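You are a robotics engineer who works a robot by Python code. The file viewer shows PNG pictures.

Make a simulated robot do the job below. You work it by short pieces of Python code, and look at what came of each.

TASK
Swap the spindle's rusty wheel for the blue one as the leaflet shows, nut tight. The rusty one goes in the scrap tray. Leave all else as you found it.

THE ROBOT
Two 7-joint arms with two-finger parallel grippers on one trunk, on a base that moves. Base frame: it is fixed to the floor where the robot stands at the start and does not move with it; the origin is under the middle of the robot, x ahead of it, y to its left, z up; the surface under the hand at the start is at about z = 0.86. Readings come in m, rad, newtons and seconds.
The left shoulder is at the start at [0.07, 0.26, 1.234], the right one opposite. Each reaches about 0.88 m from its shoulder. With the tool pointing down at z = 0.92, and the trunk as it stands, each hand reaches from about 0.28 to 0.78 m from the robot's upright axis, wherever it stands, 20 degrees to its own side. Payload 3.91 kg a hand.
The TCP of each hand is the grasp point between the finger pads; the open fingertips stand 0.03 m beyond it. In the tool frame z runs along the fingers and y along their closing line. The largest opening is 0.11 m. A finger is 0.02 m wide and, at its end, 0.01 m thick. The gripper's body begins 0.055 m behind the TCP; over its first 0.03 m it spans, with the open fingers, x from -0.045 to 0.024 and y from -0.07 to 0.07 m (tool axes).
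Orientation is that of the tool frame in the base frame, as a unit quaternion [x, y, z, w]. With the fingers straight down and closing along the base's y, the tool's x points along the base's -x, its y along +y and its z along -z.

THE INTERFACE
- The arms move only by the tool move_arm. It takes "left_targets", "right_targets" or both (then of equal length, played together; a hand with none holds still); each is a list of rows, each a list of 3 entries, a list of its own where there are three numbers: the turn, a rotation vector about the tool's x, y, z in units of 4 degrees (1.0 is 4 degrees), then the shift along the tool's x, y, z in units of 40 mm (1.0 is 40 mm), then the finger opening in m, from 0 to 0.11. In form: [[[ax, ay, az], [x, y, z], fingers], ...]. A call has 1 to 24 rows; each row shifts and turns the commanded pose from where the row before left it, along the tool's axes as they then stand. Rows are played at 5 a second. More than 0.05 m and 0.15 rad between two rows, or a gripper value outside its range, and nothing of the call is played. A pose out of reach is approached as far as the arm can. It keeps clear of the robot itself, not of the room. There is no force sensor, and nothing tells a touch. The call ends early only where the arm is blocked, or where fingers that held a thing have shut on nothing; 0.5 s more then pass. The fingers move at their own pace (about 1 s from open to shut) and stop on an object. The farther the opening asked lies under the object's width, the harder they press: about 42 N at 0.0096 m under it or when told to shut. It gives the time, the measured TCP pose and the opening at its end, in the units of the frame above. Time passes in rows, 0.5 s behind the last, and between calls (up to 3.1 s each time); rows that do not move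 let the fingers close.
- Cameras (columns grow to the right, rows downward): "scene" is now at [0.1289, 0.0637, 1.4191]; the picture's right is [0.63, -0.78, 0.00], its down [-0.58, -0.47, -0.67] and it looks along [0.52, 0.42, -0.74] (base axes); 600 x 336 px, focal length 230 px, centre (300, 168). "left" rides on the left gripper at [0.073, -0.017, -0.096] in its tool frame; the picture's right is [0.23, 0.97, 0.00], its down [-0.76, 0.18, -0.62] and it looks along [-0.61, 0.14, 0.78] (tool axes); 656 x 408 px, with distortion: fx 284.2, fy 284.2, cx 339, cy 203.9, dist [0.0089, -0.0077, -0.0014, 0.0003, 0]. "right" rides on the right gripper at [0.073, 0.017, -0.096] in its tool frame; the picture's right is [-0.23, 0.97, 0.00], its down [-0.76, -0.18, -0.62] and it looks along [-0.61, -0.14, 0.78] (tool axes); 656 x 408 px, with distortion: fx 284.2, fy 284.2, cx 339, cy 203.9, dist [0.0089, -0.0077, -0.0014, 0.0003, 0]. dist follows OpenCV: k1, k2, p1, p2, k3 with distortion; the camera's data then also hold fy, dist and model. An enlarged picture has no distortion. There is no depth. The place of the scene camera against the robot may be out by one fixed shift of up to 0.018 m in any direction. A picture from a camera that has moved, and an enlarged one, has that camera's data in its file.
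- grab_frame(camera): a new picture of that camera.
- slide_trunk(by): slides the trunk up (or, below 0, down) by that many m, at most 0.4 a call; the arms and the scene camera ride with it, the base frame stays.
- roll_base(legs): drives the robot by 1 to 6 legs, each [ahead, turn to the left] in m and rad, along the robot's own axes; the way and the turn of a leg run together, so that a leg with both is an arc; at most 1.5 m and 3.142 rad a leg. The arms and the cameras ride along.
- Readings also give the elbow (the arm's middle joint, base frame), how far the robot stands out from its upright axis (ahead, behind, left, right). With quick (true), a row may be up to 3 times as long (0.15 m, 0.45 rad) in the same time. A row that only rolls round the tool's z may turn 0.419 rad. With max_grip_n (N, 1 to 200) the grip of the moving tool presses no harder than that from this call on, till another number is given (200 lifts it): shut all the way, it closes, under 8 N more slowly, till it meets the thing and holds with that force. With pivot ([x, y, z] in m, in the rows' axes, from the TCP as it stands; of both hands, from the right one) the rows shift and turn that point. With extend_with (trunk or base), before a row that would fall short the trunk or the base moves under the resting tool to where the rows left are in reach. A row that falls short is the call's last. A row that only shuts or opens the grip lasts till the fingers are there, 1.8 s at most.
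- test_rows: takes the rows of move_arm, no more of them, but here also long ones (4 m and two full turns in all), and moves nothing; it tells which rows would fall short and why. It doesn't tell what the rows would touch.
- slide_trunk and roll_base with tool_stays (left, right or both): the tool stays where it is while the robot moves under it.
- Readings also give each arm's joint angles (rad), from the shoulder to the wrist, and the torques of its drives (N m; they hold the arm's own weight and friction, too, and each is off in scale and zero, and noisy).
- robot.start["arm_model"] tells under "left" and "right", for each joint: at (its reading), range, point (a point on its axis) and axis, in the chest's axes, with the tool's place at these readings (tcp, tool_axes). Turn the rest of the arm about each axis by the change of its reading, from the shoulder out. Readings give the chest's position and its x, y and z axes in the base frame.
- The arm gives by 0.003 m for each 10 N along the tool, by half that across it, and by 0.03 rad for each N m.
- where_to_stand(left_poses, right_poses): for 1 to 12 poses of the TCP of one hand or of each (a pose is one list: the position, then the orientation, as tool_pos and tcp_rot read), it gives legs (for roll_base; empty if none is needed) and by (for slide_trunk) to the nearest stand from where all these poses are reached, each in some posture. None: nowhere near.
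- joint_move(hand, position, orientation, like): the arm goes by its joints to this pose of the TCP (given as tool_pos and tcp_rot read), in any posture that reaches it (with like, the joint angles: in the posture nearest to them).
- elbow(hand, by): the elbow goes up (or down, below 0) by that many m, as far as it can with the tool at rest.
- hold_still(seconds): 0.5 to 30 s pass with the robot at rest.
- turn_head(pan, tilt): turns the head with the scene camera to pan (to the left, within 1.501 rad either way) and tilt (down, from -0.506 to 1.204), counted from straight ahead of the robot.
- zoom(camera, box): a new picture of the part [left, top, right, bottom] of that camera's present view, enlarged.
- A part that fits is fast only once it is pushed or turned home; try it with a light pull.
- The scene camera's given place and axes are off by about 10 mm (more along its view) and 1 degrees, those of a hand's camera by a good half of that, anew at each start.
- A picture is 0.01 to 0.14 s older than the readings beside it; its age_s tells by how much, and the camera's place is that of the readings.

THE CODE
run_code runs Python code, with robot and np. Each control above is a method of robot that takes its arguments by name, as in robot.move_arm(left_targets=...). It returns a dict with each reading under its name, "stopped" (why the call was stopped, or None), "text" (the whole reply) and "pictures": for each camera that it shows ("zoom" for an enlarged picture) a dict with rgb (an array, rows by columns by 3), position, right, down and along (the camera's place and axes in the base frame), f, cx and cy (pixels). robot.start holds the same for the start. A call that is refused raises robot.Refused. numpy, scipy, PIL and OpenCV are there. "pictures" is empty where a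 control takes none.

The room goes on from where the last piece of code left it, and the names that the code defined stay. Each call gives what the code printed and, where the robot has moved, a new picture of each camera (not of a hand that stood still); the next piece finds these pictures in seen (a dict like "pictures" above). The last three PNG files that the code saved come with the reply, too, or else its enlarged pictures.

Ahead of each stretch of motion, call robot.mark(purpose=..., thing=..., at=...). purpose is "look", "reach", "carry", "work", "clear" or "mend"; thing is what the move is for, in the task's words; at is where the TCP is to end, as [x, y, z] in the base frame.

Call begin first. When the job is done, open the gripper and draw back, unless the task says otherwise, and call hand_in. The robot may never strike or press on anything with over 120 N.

Request:
begin()

```text
The code runs in /workdir/runs/start0.
time: 0.0
left_tool_pos: [0.3587, 0.4565, 1.2334]
left_tcp_rot: [0.0, 1.0, 0.0, -0.001]
left_finger_gap: 0.1101
left_joint angles: [-0.031, 2.403, 0.22, 2.08, -1.199, 0.778, 2.346]
left_joint torques: [7.91, 12.01, 4.96, -5.06, 0.03, 0.07, 0.06]
left_elbow: [0.1089, 0.5097, 1.5185]
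right_tool_pos: [0.4482, 0.0901, 1.2188]
right_tcp_rot: [0.0, 1.0, 0.0, -0.001]
right_finger_gap: 0.1101
right_joint angles: [2.423, -0.251, -1.939, 1.391, -1.107, 0.911, -3.005]
right_joint torques: [14.42, 7.4, 5.22, -5.38, -0.28, 0.12, 0.02]
right_elbow: [0.3149, -0.1372, 1.4968]
trunk travel left (down, up): [-0.744, 0.196]
robot x, y, heading: [0.0023, 0.0003, 0.0]
stands out: [0.495, 0.284, 0.592, 0.329]
chest position: [-0.0003, 0.0003, 1.2342]
chest axes: [[1.0, 0.0, -0.0001], [0.0, 1.0, -0.0003], [0.0001, 0.0003, 1.0]]
head pan, tilt: [0.677, 0.836]
at 0 s; pictures: scene, right, left
```

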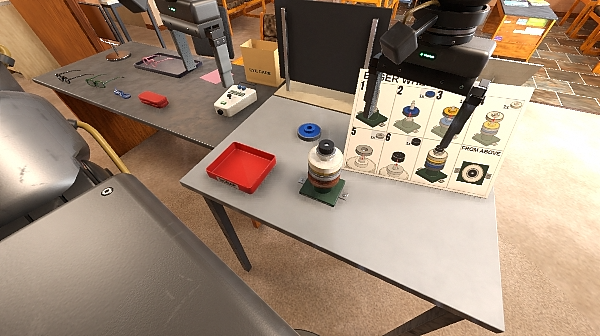

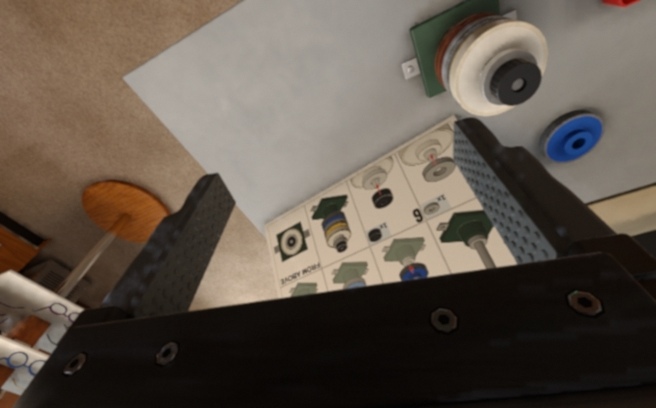

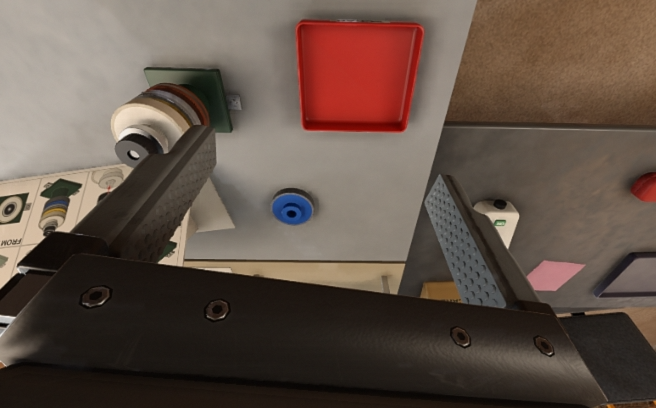

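```python
print(robot.start.keys())
print(robot.start['arm_model'])
from PIL import Image
def save(p,name):
    Image.fromarray(np.asarray(p['rgb']).astype('uint8')).save(name)
r=robot.zoom(camera='scene',box=[340,60,540,200]); print(r['text']); p=r['pictures']['zoom']; print(p['rgb'].shape); save(p,'a.png')
r=robot.zoom(camera='scene',box=[280,115,370,215]); p=r['pictures']['zoom']; save(p,'b.png')
print({k:v for k,v in p.items() if k!='rgb'})
```

```text
dict_keys(['stopped', 'text', 'time', 'left_tool_pos', 'left_tcp_rot', 'left_finger_gap', 'left_joint angles', 'left_joint torques', 'left_elbow', 'right_tool_pos', 'right_tcp_rot', 'right_finger_gap', 'right_joint angles', 'right_joint torques', 'right_elbow', 'trunk travel left (down, up)', 'robot x, y, heading', 'stands out', 'chest position', 'chest axes', 'head pan, tilt', 'pictures', 'arm_model'])
{'left': {'at': [-0.03072, 2.40349, 0.22078, 2.08061, -1.19887, 0.77911, 2.3459], 'range': [[-1.15192, 2.96706], [-0.40143, 2.56563], [-2.56563, 2.56563], [0.03491, 2.51327], [-1.46608, 1.46608], [-2.00713, 2.00713], [-3.00197, 3.00197]], 'point': [[0.0698, 0.1875, 0.0001], [0.0698, 0.2598, 0.0001], [0.0724, 0.3362, 0.0841], [0.1088, 0.5093, 0.2837], [0.3201, 0.4161, 0.2455], [0.3583, 0.455, 0.1903], [0.3583, 0.455, 0.1353]], 'axis': [[0.0, -1.0, -0.0003], [0.9995, 0.0, -0.0305], [-0.0226, -0.6726, -0.7396], [0.1988, 0.722, -0.6627], [-0.4978, -0.5081, -0.7029], [-0.7143, 0.6999, 0.0], [-0.0003, -0.0003, 1.0]], 'slides': [False, False, False, False, False, False, False], 'tcp': [0.3583, 0.4551, 0.0003], 'tool_axes': [[-1.0, 0.0, -0.0003], [0.0, 1.0, 0.0003], [0.0003, 0.0003, -1.0]]}, 'right': {'at': [2.42217, -0.25203, -1.93819, 1.3905, -1.10619, 0.91159, -3.00528], 'range': [[-1.15192, 2.96706], [-0.40143, 2.56563], [-2.56563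, 2.56563], [0.03491, 2.51327], [-1.46608, 1.46608], [-2.00713, 2.00713], [-3.00197, 3.00197]], 'point': [[0.0698, -0.1881, 0.0], [0.0698, -0.2605, 0.0], [0.1423, -0.2322, 0.0827], [0.3149, -0.1382, 0.263], [0.387, 0.0812, 0.2238], [0.4477, 0.0895, 0.1764], [0.4477, 0.0895, 0.1214]], 'axis': [[0.0, -1.0, -0.0003], [0.7523, 0.0002, -0.6588], [0.638, 0.2492, 0.7286], [-0.7611, 0.3477, 0.5476], [0.6067, 0.083, 0.7906], [-0.136, 0.9907, 0.0003], [0.0002, 0.0003, -1.0]], 'slides': [False, False, False, False, False, False, False], 'tcp': [0.4477, 0.0896, -0.0136], 'tool_axes': [[-1.0, 0.0, -0.0002], [0.0, 1.0, 0.0003], [0.0002, 0.0003, -1.0]]}}
2.40 times; it has an f, cx and cy of its own
(336, 600, 3)
{'position': array([0.1289, 0.0637, 1.4191]), 'right': array([ 6.269e-01, -7.791e-01,  1.000e-04]), 'down': array([-0.5784, -0.4655, -0.6699]), 'along': array([ 0.5219,  0.4199, -0.7425]), 'f': 774.1, 'cx': 216.0, 'cy': 178.1, 'age_s': 0.035}
at 0 s; pictures: a.png, b.png
```

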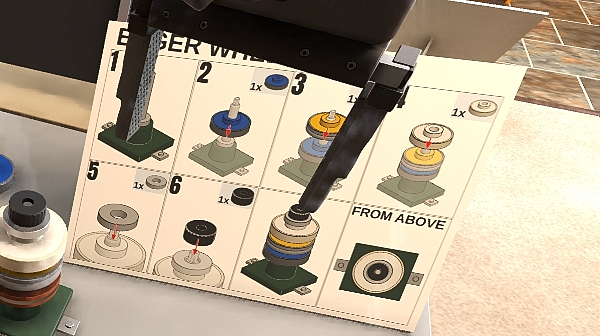

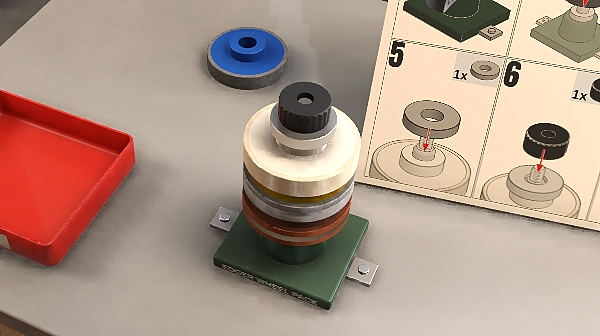

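```python
def zoom(cam,box,name,scale=2):
    r=robot.zoom(camera=cam,box=box); p=r['pictures']['zoom']
    im=Image.fromarray(np.asarray(p['rgb']).astype('uint8'))
    if scale!=1: im=im.resize((int(im.width*scale),int(im.height*scale)),Image.LANCZOS)
    im.save(name); return p
z1=zoom('scene',[345,70,445,126],'a.png')
z2=zoom('scene',[425,85,535,147],'b.png')
z3=zoom('scene',[270,136,390,204],'c.png')
```

```text
at 0 s; pictures: a.png, b.png, c.png
```

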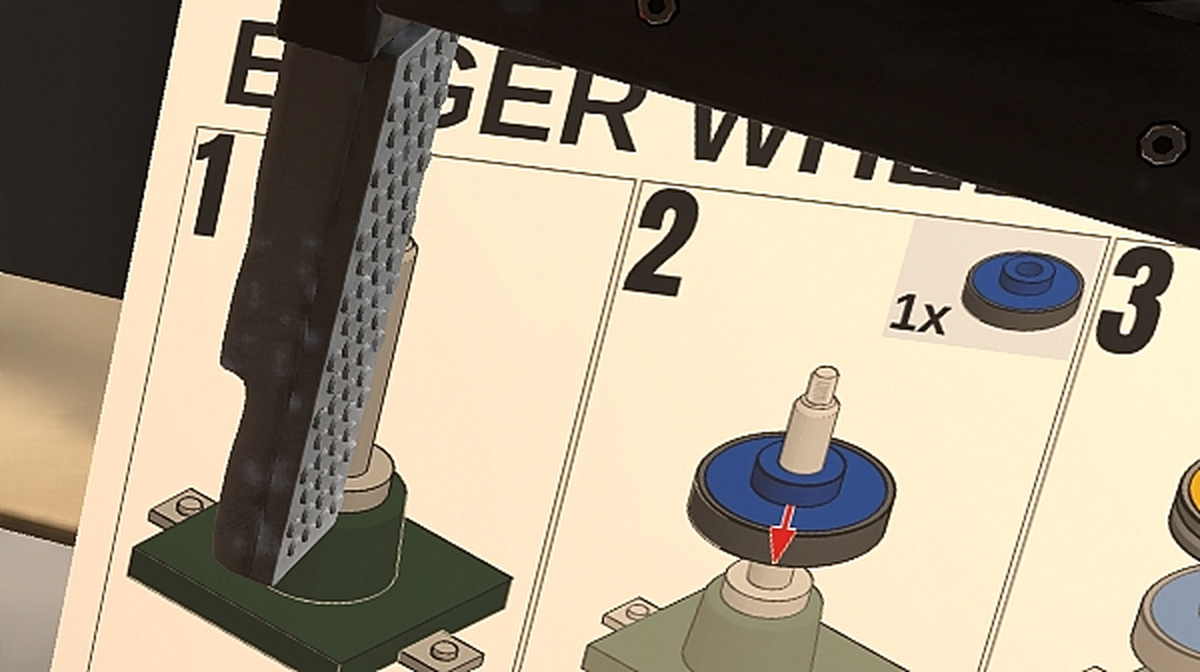

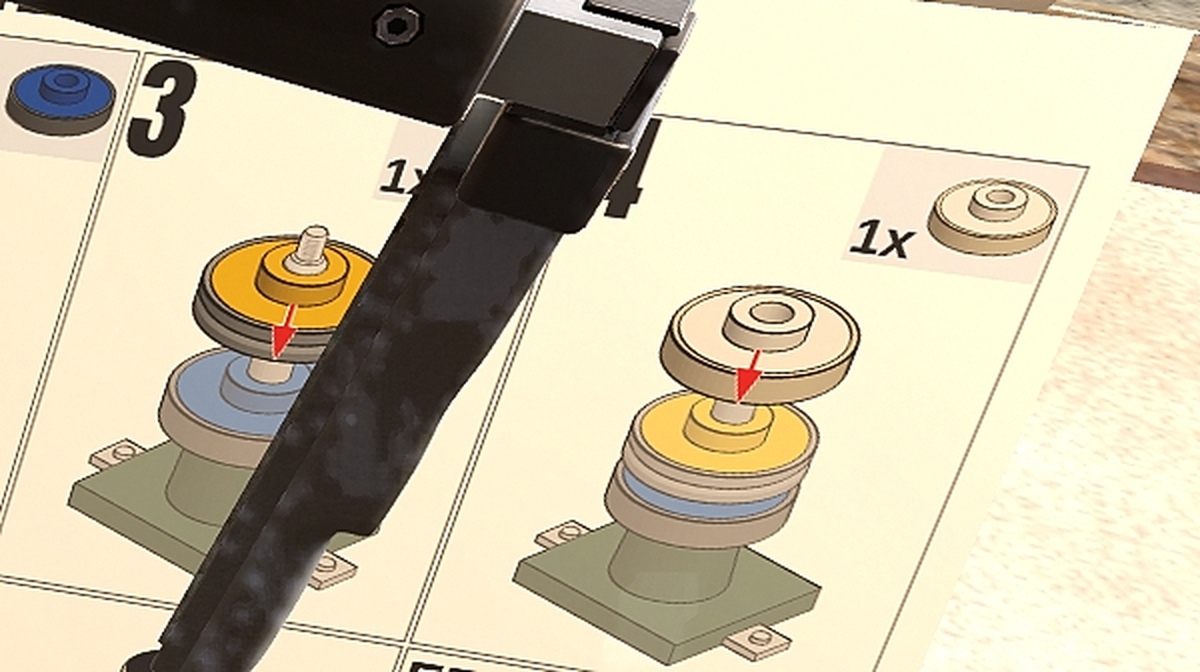

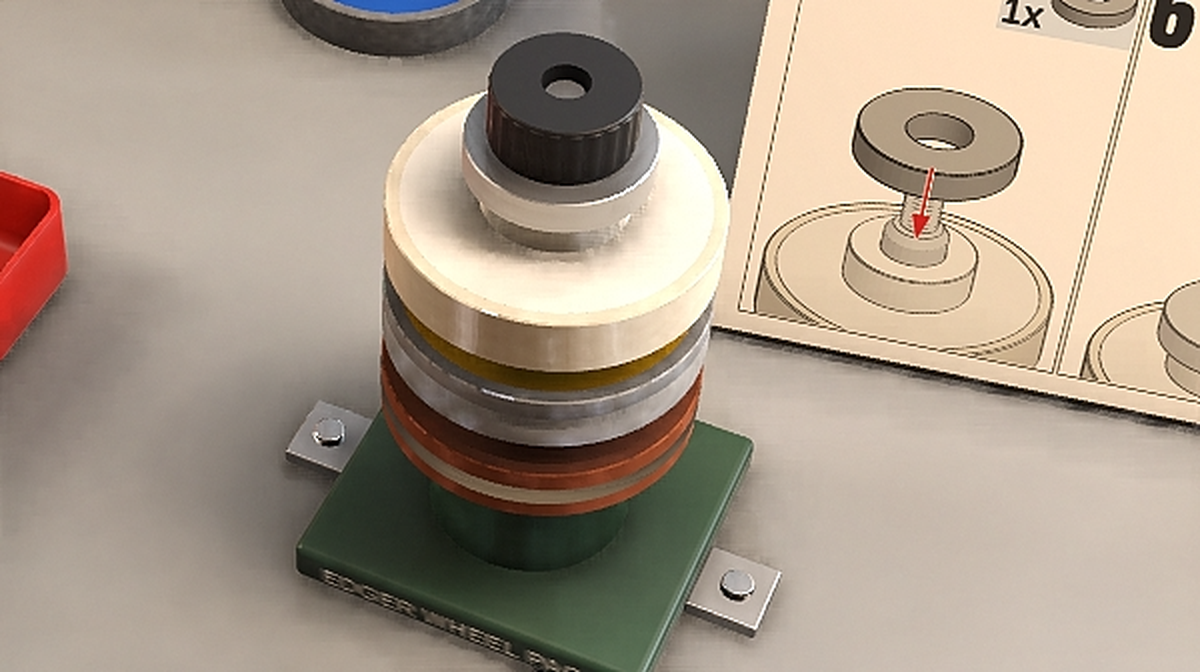

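```python
z4=zoom('scene',[400,130,510,200],'a.png')
zr=zoom('right',[400,0,620,170],'b.png')
zl=zoom('left',[90,50,330,240],'c.png')
for p in (zr,zl): print({k:v for k,v in p.items() if k!='rgb'}, p['rgb'].shape)
```

```text
{'position': array([0.3757, 0.1078, 1.3151]), 'right': array([2.278e-01, 9.736e-01, 7.000e-04]), 'down': array([ 0.7617, -0.1787,  0.6228]), 'along': array([ 0.6064, -0.1414, -0.7824]), 'f': 687.6, 'cx': -85.6, 'cy': 492.4, 'age_s': 0.03} (412, 656, 3)
{'position': array([0.286 , 0.4392, 1.329 ]), 'right': array([-0.2265,  0.9741, -0.0011]), 'down': array([0.7618, 0.1779, 0.6229]), 'along': array([ 0.6069,  0.1402, -0.7823]), 'f': 617.0, 'cx': 607.7, 'cy': 332.6, 'age_s': 0.045} (412, 656, 3)
at 0 s; pictures: a.png, b.png, c.png
```

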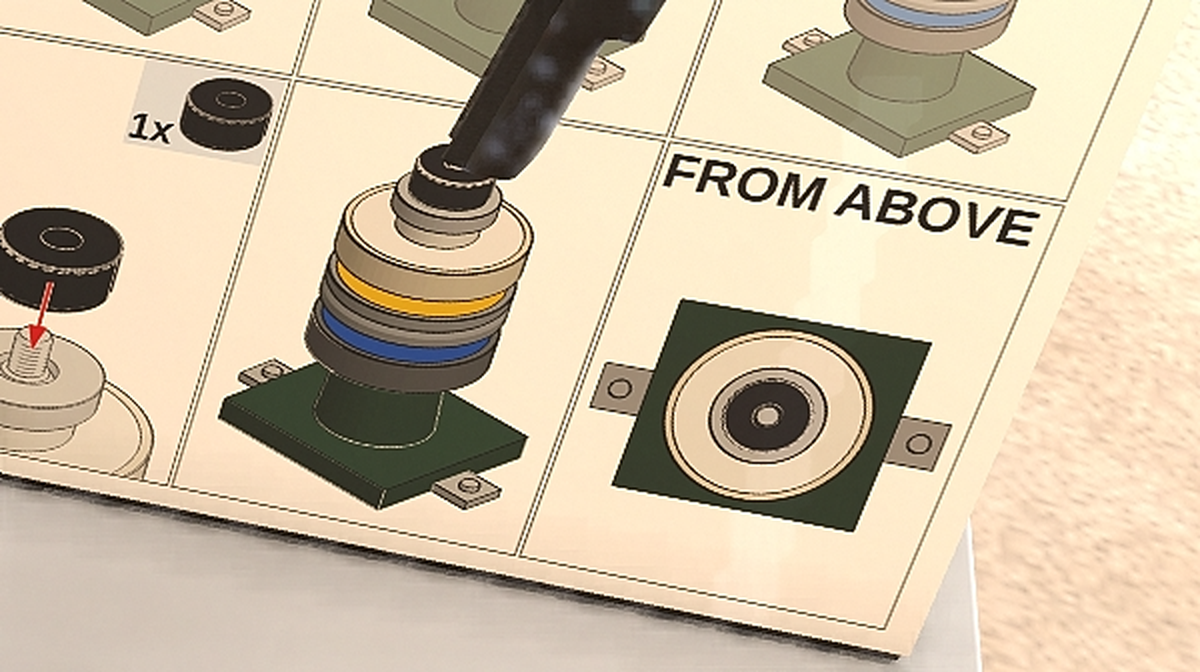

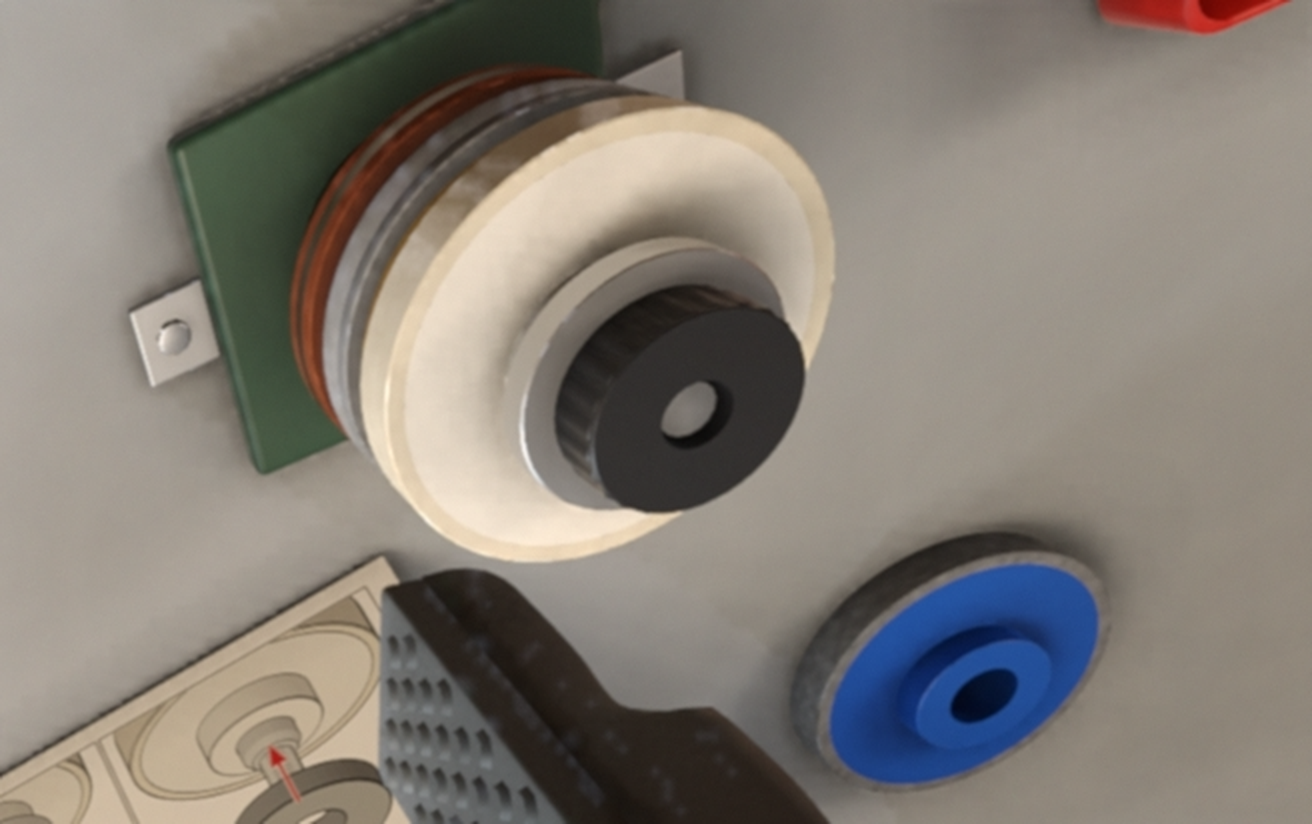

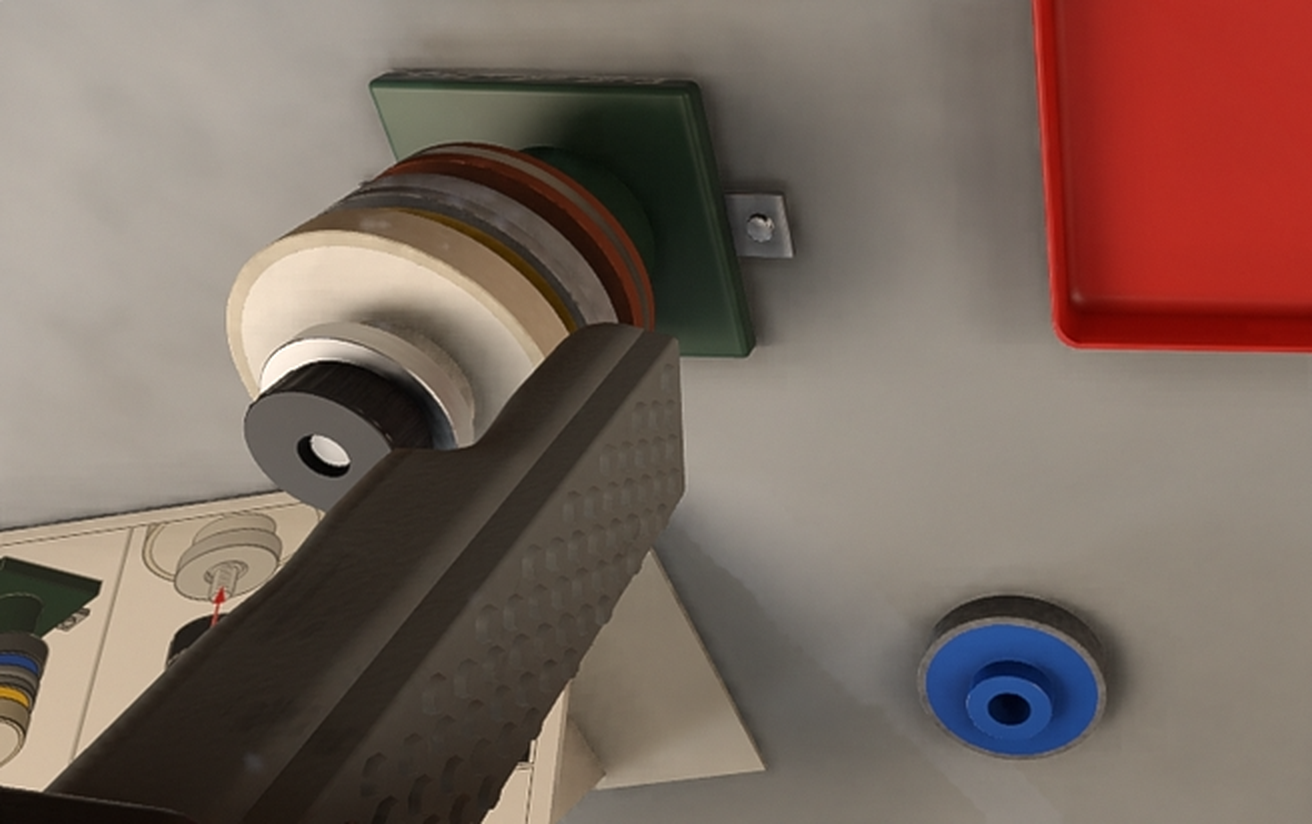

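```python
from scipy.spatial.transform import Rotation as Rot
import cv2
def ray(p,u,v,s=2):
    u/=s; v/=s
    d=np.array(p['along'])+np.array(p['right'])*(u-p['cx'])/p['f']+np.array(p['down'])*(v-p['cy'])/p['f']
    return np.array(p['position']),d/np.linalg.norm(d)
def tri(*rays):
    A=np.zeros((3,3));b=np.zeros(3)
    for o,d in rays:
        M=np.eye(3)-np.outer(d,d);A+=M;b+=M@o
    x=np.linalg.solve(A,b)
    return x.round(4),[round(float(np.linalg.norm(np.cross(x-o,d))),4) for o,d in rays]
def onz(r,z):
    o,d=r; return (o+d*(z-o[2])/d[2]).round(4)
def proj(p,X,s=2):
    d=np.atleast_2d(X)-np.array(p['position']);z=d@np.array(p['along'])
    return np.c_[(d@np.array(p['right']))/z*p['f']+p['cx'],(d@np.array(p['down']))/z*p['f']+p['cy']]*s
print('nut',tri(ray(z3,566,81),ray(zr,697,414),ray(zl,324,454)),tri(ray(zr,697,414),ray(zl,324,454)))
print('blue',tri(ray(zr,984,696),ray(zl,1010,708)))
print('boltR',tri(ray(z3,737,583),ray(zr,173,337)))
print('boltL',tri(ray(z3,328,430),ray(zl,760,229)))
print('corner near right',tri(ray(zr,176,146),ray(zl,372,85)))
print('corner near left',tri(ray(z3,298,545),ray(zl,695,86)))
print('corner far right',tri(ray(z3,752,440),ray(zr,263,470)))
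z5=zoom('scene',[190,110,330,200],'a.png')
z6=zoom('scene',[160,60,600,336],'b.png')
zl2=zoom('left',[0,0,656,408],'c.png')
```

```text
nut (array([0.4836, 0.2567, 1.0539]), [0.0112, 0.0106, 0.0013]) (array([0.489 , 0.2499, 1.0458]), [0.0009, 0.0009])
blue (array([0.6635, 0.4305, 0.9021]), [0.0007, 0.0007])
boltR (array([0.4903, 0.1895, 0.9038]), [0.0105, 0.0105])
boltL (array([0.462 , 0.3207, 0.9054]), [0.002, 0.002])
corner near right (array([0.4511, 0.1873, 0.8851]), [0.0016, 0.0016])
corner near left (array([0.421 , 0.3005, 0.9078]), [0.0002, 0.0002])
corner far right (array([0.5314, 0.2111, 0.9095]), [0.0102, 0.0102])
at 0 s; pictures: a.png, b.png, c.png
```

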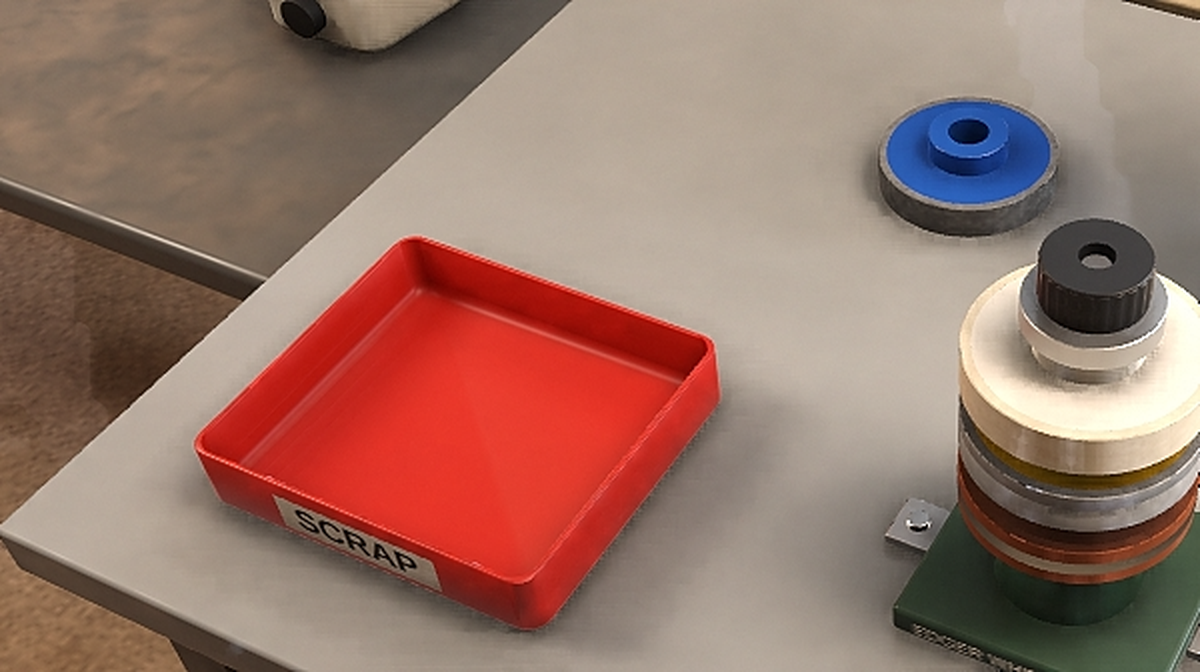

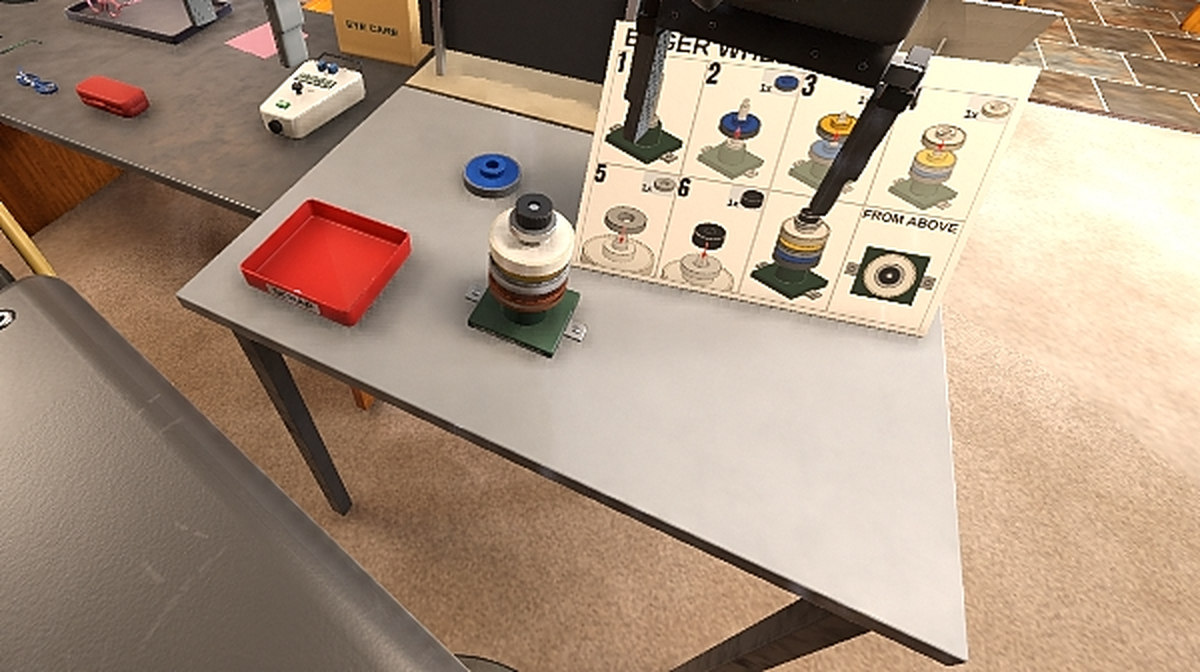

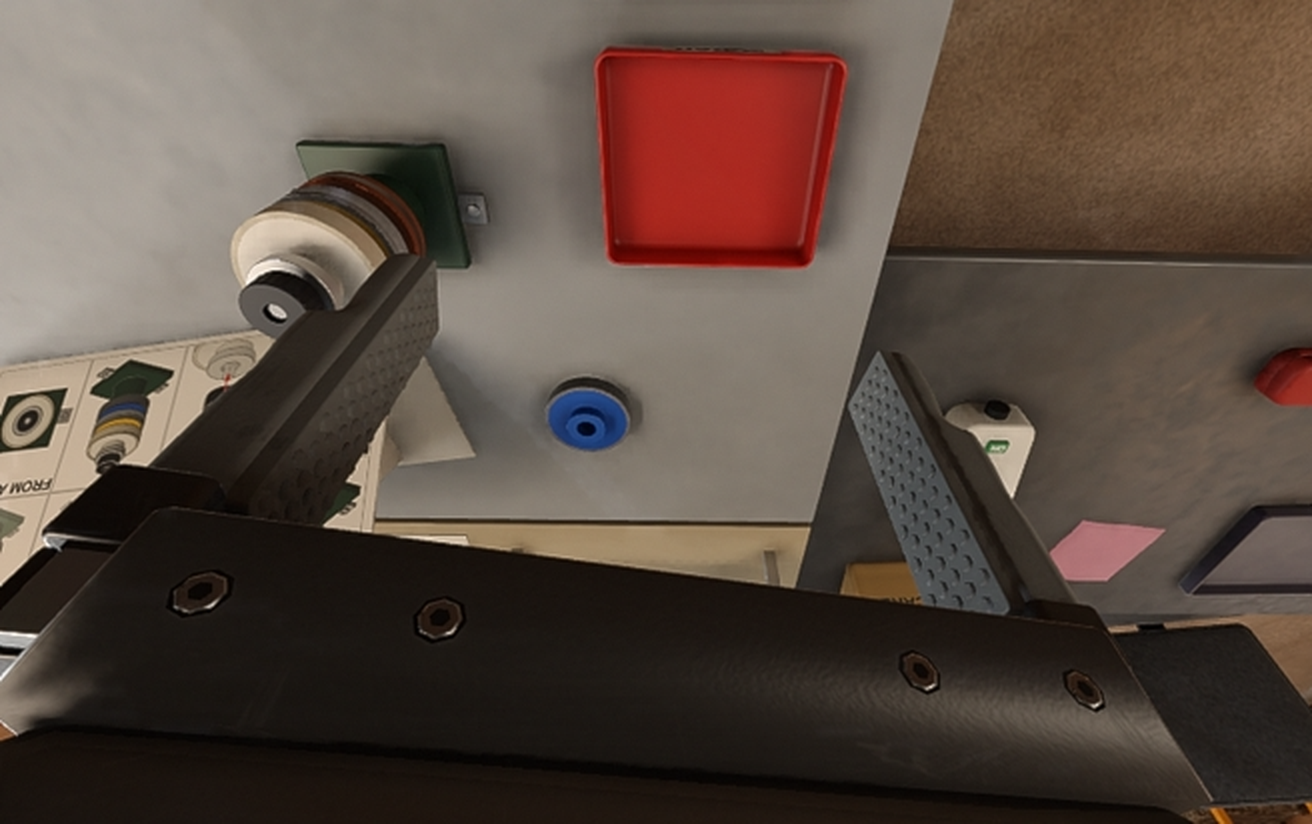

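```python
S=robot.start
def pose(r,h): return np.array(r[h+'_tool_pos'],float),Rot.from_quat(r[h+'_tcp_rot'])
zr2=zoom('right',[0,0,656,408],'a.png')
from PIL import ImageDraw
def overlay(p,curves,name,s=2,pts=[]):
    im=Image.fromarray(np.asarray(p['rgb']).astype('uint8')); im=im.resize((im.width*s,im.height*s),Image.LANCZOS)
    d=ImageDraw.Draw(im)
    for c in curves:
        uv=proj(p,c,s); d.line([tuple(x) for x in uv],fill=(0,255,0),width=1)
    for X in pts:
        u,v=proj(p,X,s)[0]; d.line([(u-5,v),(u+5,v)],fill=(255,0,255)); d.line([(u,v-5),(u,v+5)],fill=(255,0,255))
    im.save(name)
for h,p,n in (('left',zl2,'b.png'),('right',zr2,'a.png')):
    t,R=pose(S,h)
    cs=[t+R.apply([[-.01,sy*.055,-.05],[-.01,sy*.055,.03],[.01,sy*.055,.03],[.01,sy*.055,-.05]]) for sy in(-1,1)]
    overlay(p,cs,n,pts=[t])
    print(h,R.inv().apply(p['position']-t),R.inv().apply([p['right'],p['down'],p['along']]),p['f'],p['cx'],p['cy'],p['rgb'].shape)
print(S['left_tcp_rot'],S['left_tool_pos'],S['left_joint angles'])
print({k:v for k,v in S['pictures']['left'].items() if k!='rgb'})
```

```text
left [ 0.07289105 -0.0173     -0.09545441] [[ 0.22649735  0.9741      0.001553  ]
 [-0.76055268  0.1779     -0.62442235]
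 [-0.60846338  0.1402      0.78108464]] 280.5 340.0 204.3 (412, 656, 3)
right [ 0.07269245  0.0177     -0.09615481] [[-0.22779814  0.9736     -0.0011556 ]
 [-0.76045288 -0.1787     -0.62432215]
 [-0.60796359 -0.1414      0.78118564]] 280.5 340.0 204.3 (412, 656, 3)
[0.0, 1.0, 0.0, -0.001] [0.3587, 0.4565, 1.2334] [-0.031, 2.403, 0.22, 2.08, -1.199, 0.778, 2.346]
{'position': array([0.286 , 0.4392, 1.329 ]), 'right': array([-0.2265,  0.9741, -0.0011]), 'down': array([0.7618, 0.1779, 0.6229]), 'along': array([ 0.6069,  0.1402, -0.7823]), 'f': 284.2, 'cx': 339.0, 'cy': 203.9, 'fy': 284.2, 'dist': array([ 0.0089, -0.0077, -0.0014,  0.0003,  0.    ]), 'model': 'radial', 'age_s': 0.045}
at 0 s; pictures: b.png, a.png
```

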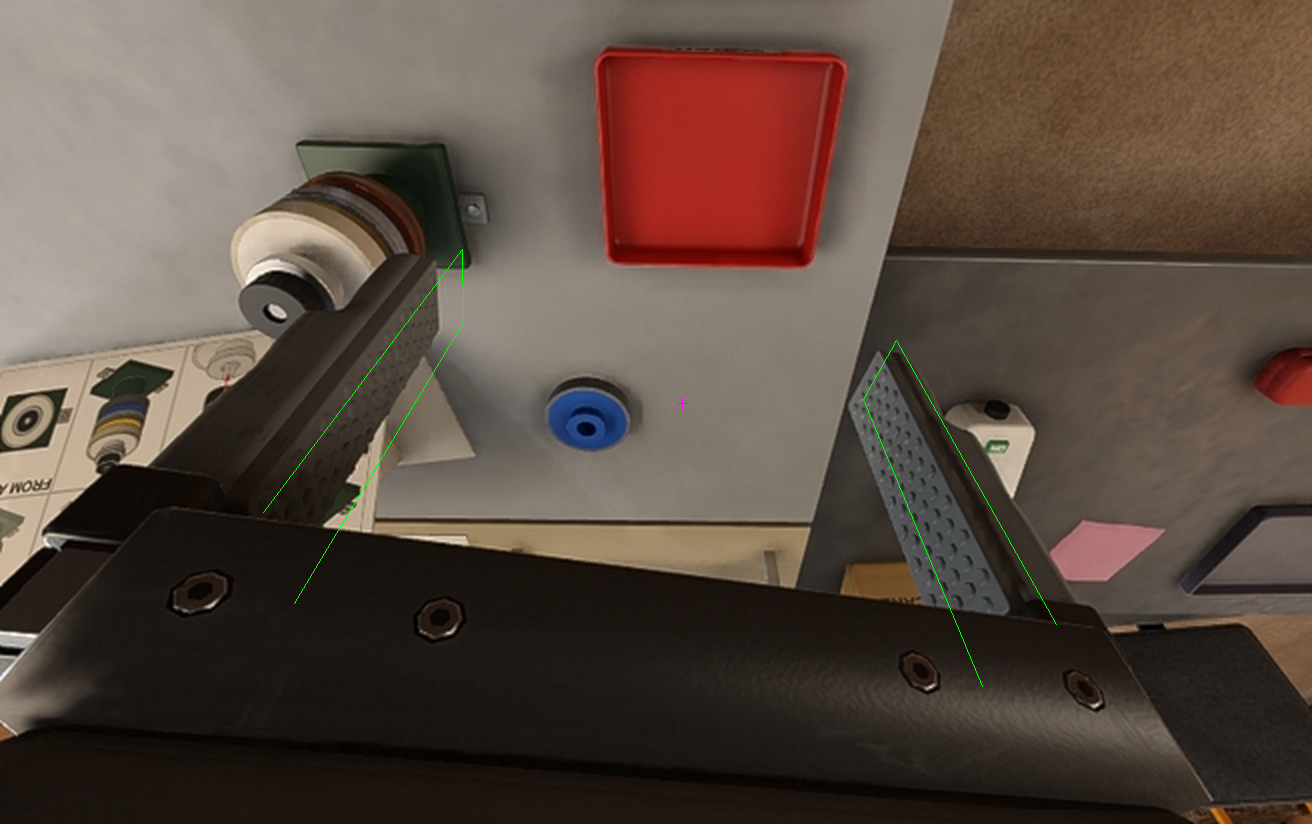

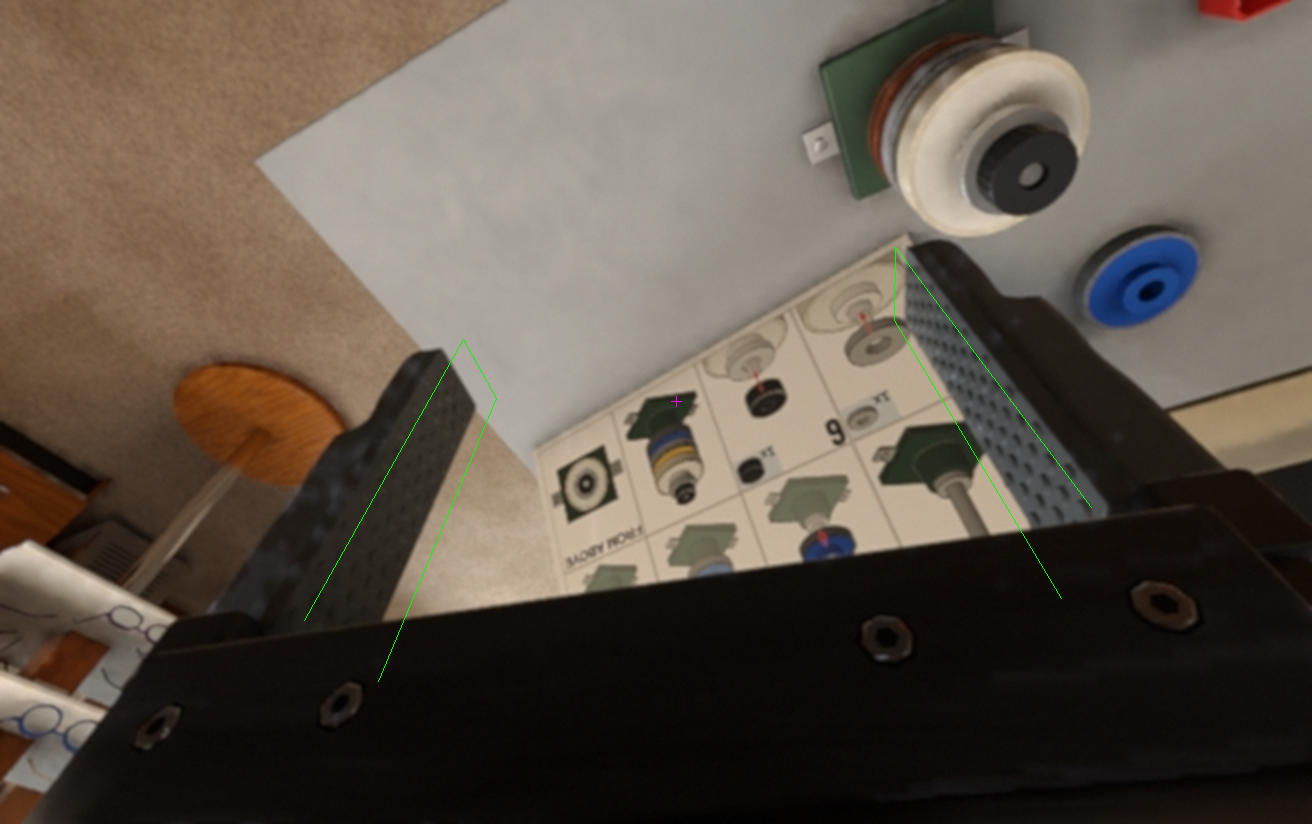

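```python
def zoomraw(cam,box): return robot.zoom(camera=cam,box=box)['pictures']['zoom']
def mosaic(ps,name,cols=2):
    H=max(p['rgb'].shape[0] for p in ps);W=max(p['rgb'].shape[1] for p in ps)
    rows=(len(ps)+cols-1)//cols
    M=np.zeros((H*rows,W*cols,3),'uint8')
    for i,p in enumerate(ps):
        a=p['rgb'];M[(i//cols)*H:(i//cols)*H+a.shape[0],(i%cols)*W:(i%cols)*W+a.shape[1]]=a
    Image.fromarray(M).save(name)
def box(u,v,w): return [int(u-w/2),int(v-w*.311),int(u+w/2),int(v+w*.311)]
fl=[zoomraw('left',b) for b in (box(205,150,130),box(440,200,130),box(157,303,170),box(502,340,170))]
fr=[zoomraw('right',b) for b in (box(220,195,130),box(465,145,130),box(120,358,170),box(515,310,190))]
mosaic(fl,'a.png');mosaic(fr,'b.png')
```

```text
Traceback (most recent call last):
  File "code6", line 11, in <module>
    fr=[zoomraw('right',b) for b in (box(220,195,130),box(465,145,130),box(120,358,170),box(515,310,190))]
        ~~~~~~~^^^^^^^^^^^
  File "code6", line 1, in zoomraw
    def zoomraw(cam,box): return robot.zoom(camera=cam,box=box)['pictures']['zoom']
                                 ~~~~~~~~~~^^^^^^^^^^^^^^^^^^^^
Refused: 410 is not a number from 0 to 408
at 0 s; pictures: 017_zoom.png, 018_zoom.png, 019_zoom.png
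```

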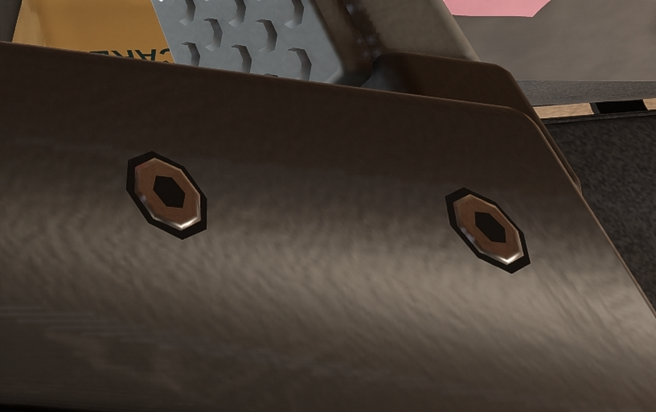

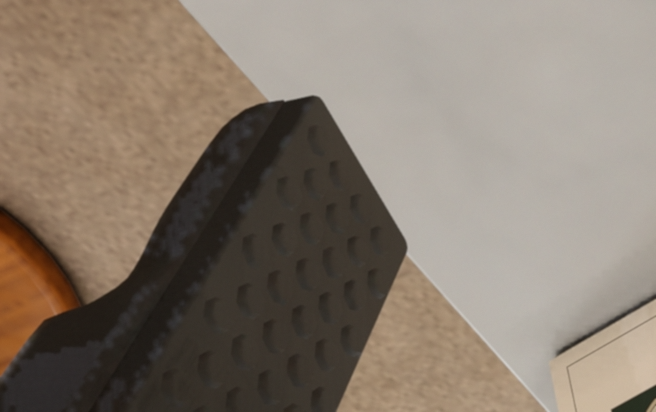

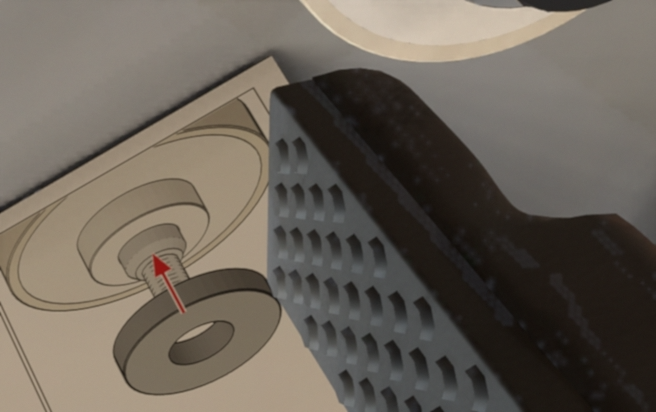

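```python
def box(u,v,w,W=656,H=408):
    h=w*H/W; u=min(max(u,w/2),W-w/2); v=min(max(v,h/2),H-h/2)
    return [int(round(u-w/2)),int(round(v-h/2)),int(round(u+w/2)),int(round(v+h/2))]
fr=[zoomraw('right',b) for b in (box(220,195,130),box(465,145,130),box(120,358,170),box(515,310,190))]
mosaic(fl,'a.png');mosaic(fr,'b.png')
```

```text
at 0 s; pictures: a.png, b.png
```

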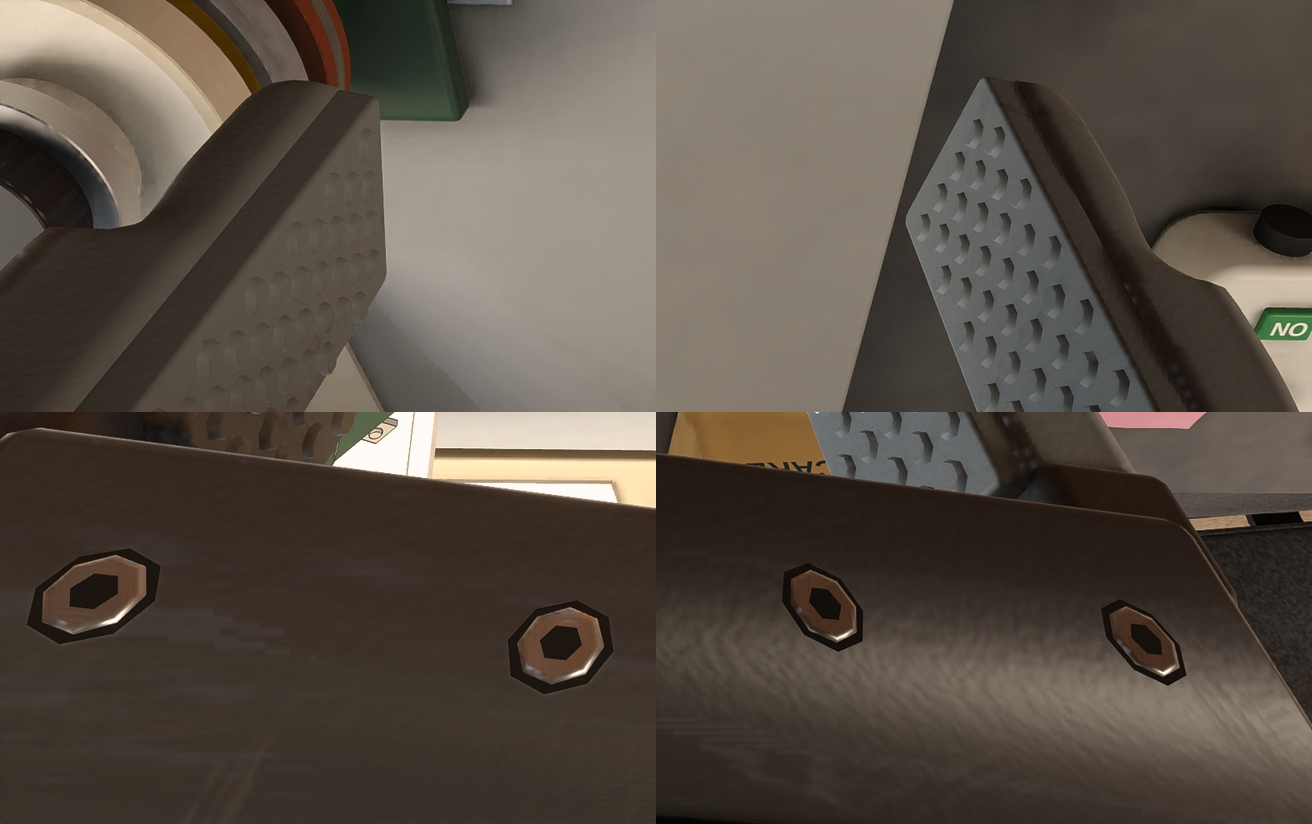

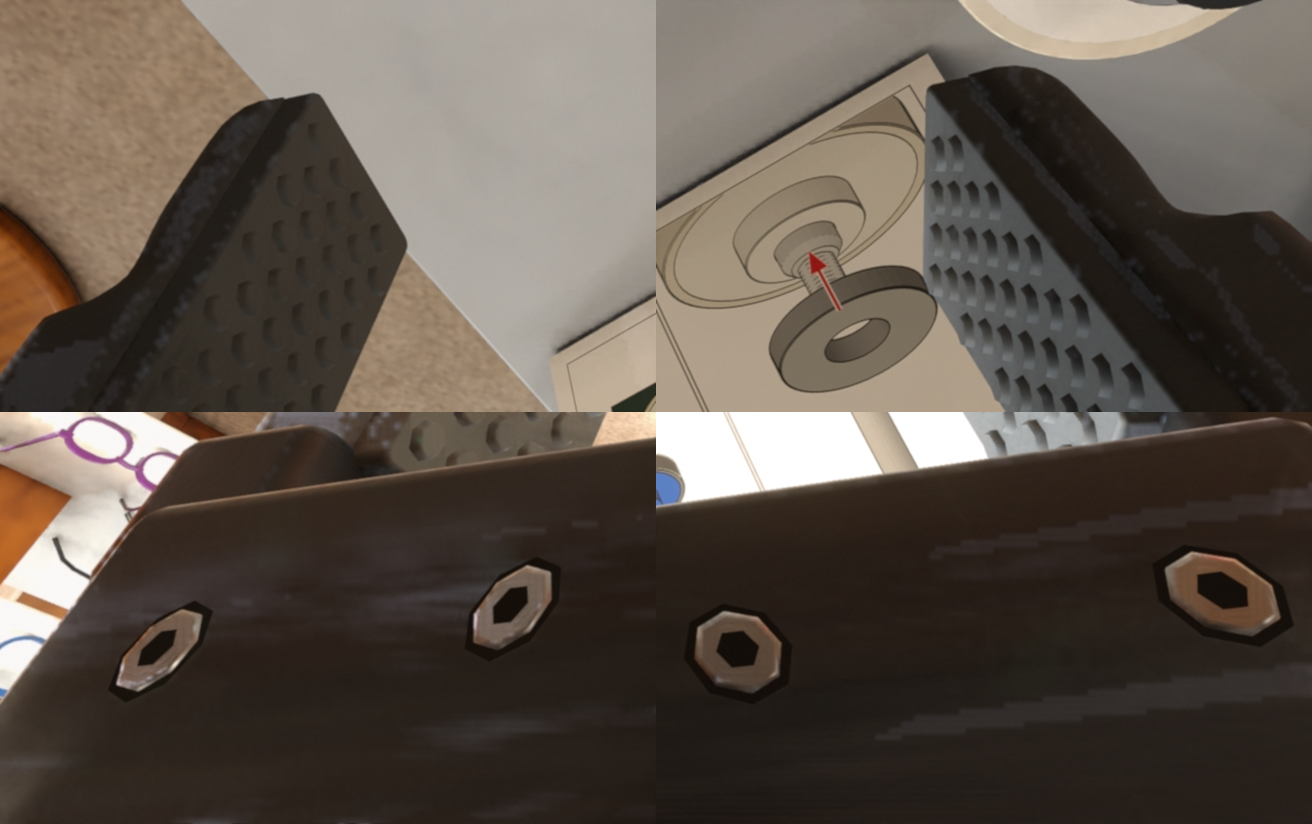

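```python
from scipy.optimize import least_squares
def camR(p):
    M=np.array([p['right'],p['down'],p['along']],float).T
    U,_,Vt=np.linalg.svd(M); return U@Vt
def corr(p,e):
    M=camR(p); q=dict(p); M2=M@Rot.from_rotvec(e[3:6]).as_matrix()
    q['position']=np.array(p['position'])+M@e[:3]; q['right'],q['down'],q['along']=M2.T
    return q
# gripper observations: (cam, pic, name, u, v)
G=[('left',fl[0],'t',1,-1,379,95),('left',fl[0],'t',-1,-1,387,280),('left',fl[1],'t',1,1,983-656,75),('left',fl[1],'t',-1,1,904-656,220),
('left',fl[2],'b',0,-1,94,591.5-412),('left',fl[2],'a',0,-1,561,643-412),('left',fl[3],'a',0,1,825-656,603.5-412),('left',fl[3],'b',0,1,1146.5-656,639.5-412),
('right',fr[0],'t',1,-1,318,91),('right',fr[0],'t',-1,-1,409,245),('right',fr[1],'t',1,1,927-656,86),('right',fr[1],'t',-1,1,922-656,282),
('right',fr[2],'b',0,-1,157,648-412),('right',fr[2],'a',0,-1,510,604-412),('right',fr[3],'a',0,1,737.5-656,649.5-412),('right',fr[3],'b',0,1,1223-656,590-412)]
Wobs=[('scene',z3,'nut',566,81),('right',zr,'nut',697,414),('left',zl,'nut',324,454),
('scene',z5,'blue',968,131),('right',zr,'blue',984,696),('left',zl,'blue',1010,708),
('scene',z3,'boltR',737,581),('right',zr,'boltR',174,338),('scene',z3,'boltL',328,429),('left',zl,'boltL',760,230),
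('right',zr,'cNR',172,147),('left',zl,'cNR',370,83),('scene',z6,'cNR',551,352),('scene',z3,'cNL',296,544),('left',zl,'cNL',697,85),('scene',z3,'cFR',754,439),('right',zr,'cFR',261,475),
('scene',z6,'tab',966,658),('right',zr2,'tab',255,161)]
names=sorted(set(o[2] for o in Wobs))
X0=np.array([tri(*[ray(o[1],o[3],o[4]) for o in Wobs if o[2]==n])[0] for n in names])
ci={'left':0,'right':1,'scene':2}
def gpt(k,sx,sy,g):
    if k=='t': return np.array([sx*g[0],sy*g[1],g[2]])
    return np.array([g[3],sy*(g[4] if k=='a' else g[5]),g[6]])
def res0(x):
    E=x[:18].reshape(3,6);g=x[18:25];X=x[25:25+3*len(names)].reshape(-1,3);r=[]
    for c,p,k,sx,sy,u,v in G:
        t,R=pose(S,c); uv=proj(corr(p,E[ci[c]]),t+R.apply(gpt(k,sx,sy,g)),1)[0]
        r+=list((uv-[u,v])/(2.5 if k=='t' else 1.5))
    for c,p,n,u,v in Wobs:
        r+=list((proj(corr(p,E[ci[c]]),X[names.index(n)],2)[0]-[u,v])/2.5)
    r+=list((E[:2,:3]/.004).ravel())+list((E[:2,3:]/.008).ravel())+list(E[2,:3]/.012)+list(E[2,3:]/.015)
    r+=[(g[0]-.01)/.001,(g[1]-.055)/.0005,(g[2]-.03)/.003,(g[3]-.024)/.002]
    P=dict(zip(names,X))
    r+=[(P['boltR'][2]-P['boltL'][2])/.0005,(P['cNR'][2]-P['cNL'][2])/.0005,(P['cNR'][2]-P['cFR'][2])/.0005]
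    r+=list(((P['boltR']+P['boltL'])/2-P['nut'])[:2]/.0005)+list(((P['cNL']+P['cFR'])/2-P['nut'])[:2]/.0007)
    r+=[(P['tab'][2]-.86)/.01,(P['boltR'][2]-P['tab'][2]-.007)/.003]
    return np.array(r)
x0=np.r_[np.zeros(18),[.01,.055,.03,.024,.025,.045,-.065],X0.ravel()]
sol=least_squares(res0,x0,x_scale=0.001);x=sol.x
np.set_printoptions(suppress=True,precision=4,linewidth=160)
sd=np.sqrt(np.diag(np.linalg.inv(sol.jac.T@sol.jac)))
print(sol.cost);print(x[:18].reshape(3,6));print(sd[:18].reshape(3,6));print(x[18:25],sd[18:25])
for n,X,s in zip(names,x[25:].reshape(-1,3),sd[25:].reshape(-1,3)):print(n,X,s)
print(sol.fun.round(1))
E={c:x[:18].reshape(3,6)[i].copy() for c,i in ci.items()}; xBA=x.copy()
```

```text
15.829118683532384
[[ 0.0036 -0.0015 -0.0013 -0.0092  0.009   0.0061]
 [ 0.0017 -0.0007  0.0068 -0.0026 -0.0003  0.0033]
 [ 0.0176  0.0149 -0.0164  0.0012 -0.0042  0.0198]]
[[0.0002 0.0013 0.0017 0.0031 0.0018 0.0011]
 [0.0003 0.0013 0.0017 0.0033 0.0018 0.0012]
 [0.0029 0.0035 0.003  0.005  0.0043 0.0037]]
[ 0.0098  0.0553  0.0267  0.0231  0.025   0.0455 -0.0667] [0.0001 0.0005 0.0021 0.0005 0.0003 0.0005 0.002 ]
blue [0.6774 0.439  0.8877] [0.0024 0.0014 0.0033]
boltL [0.4808 0.3182 0.8647] [0.0014 0.0007 0.0028]
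boltR [0.5078 0.1862 0.8647] [0.0013 0.0007 0.0028]
cFR [0.5536 0.2086 0.8697] [0.0015 0.0007 0.0027]
cNL [0.4347 0.2966 0.8696] [0.0013 0.0007 0.0026]
cNR [0.457  0.1887 0.8697] [0.0014 0.0006 0.0026]
nut [0.4944 0.2521 1.0375] [0.0011 0.0004 0.0023]
tab [ 0.4218 -0.2338  0.8572] [0.002  0.0029 0.0036]
[ 0.   0.7 -0.  -0.1  0.1 -0.2  0.   0.3 -0.1 -0.2 -0.  -0.1  0.   0.3  0.1 -0.1 -0.  -0.2  0.3  0.1 -0.4 -0.2  0.4 -0.2 -0.3 -0.4  0.3  0.5  0.1 -0.3 -0.2
  0.3  0.5 -0.2  0.5 -0.5  0.3 -0.3 -0.  -0.4 -0.1 -0.1  0.1 -0.2  0.1 -0.  -0.   0.1  0.9 -0.5  0.6 -0.9  0.2  0.5  0.2 -0.7  0.5  0.5 -1.2  0.8 -1.3  1.7
 -0.3  0.1 -0.5  0.5 -0.2 -0.2 -0.4  0.1  0.9 -0.4 -0.3  0.4 -0.2  1.7 -1.1  1.1  0.8 -0.3 -0.   0.4  1.5  1.2 -1.4  0.1 -0.3  1.3 -0.2  0.5 -1.1 -0.5 -0.1
  0.2 -0.1 -0.2  0.2 -0.4  0.7 -0.3  0.2]
at 0 s; pictures: none, as the robot has not moved
```

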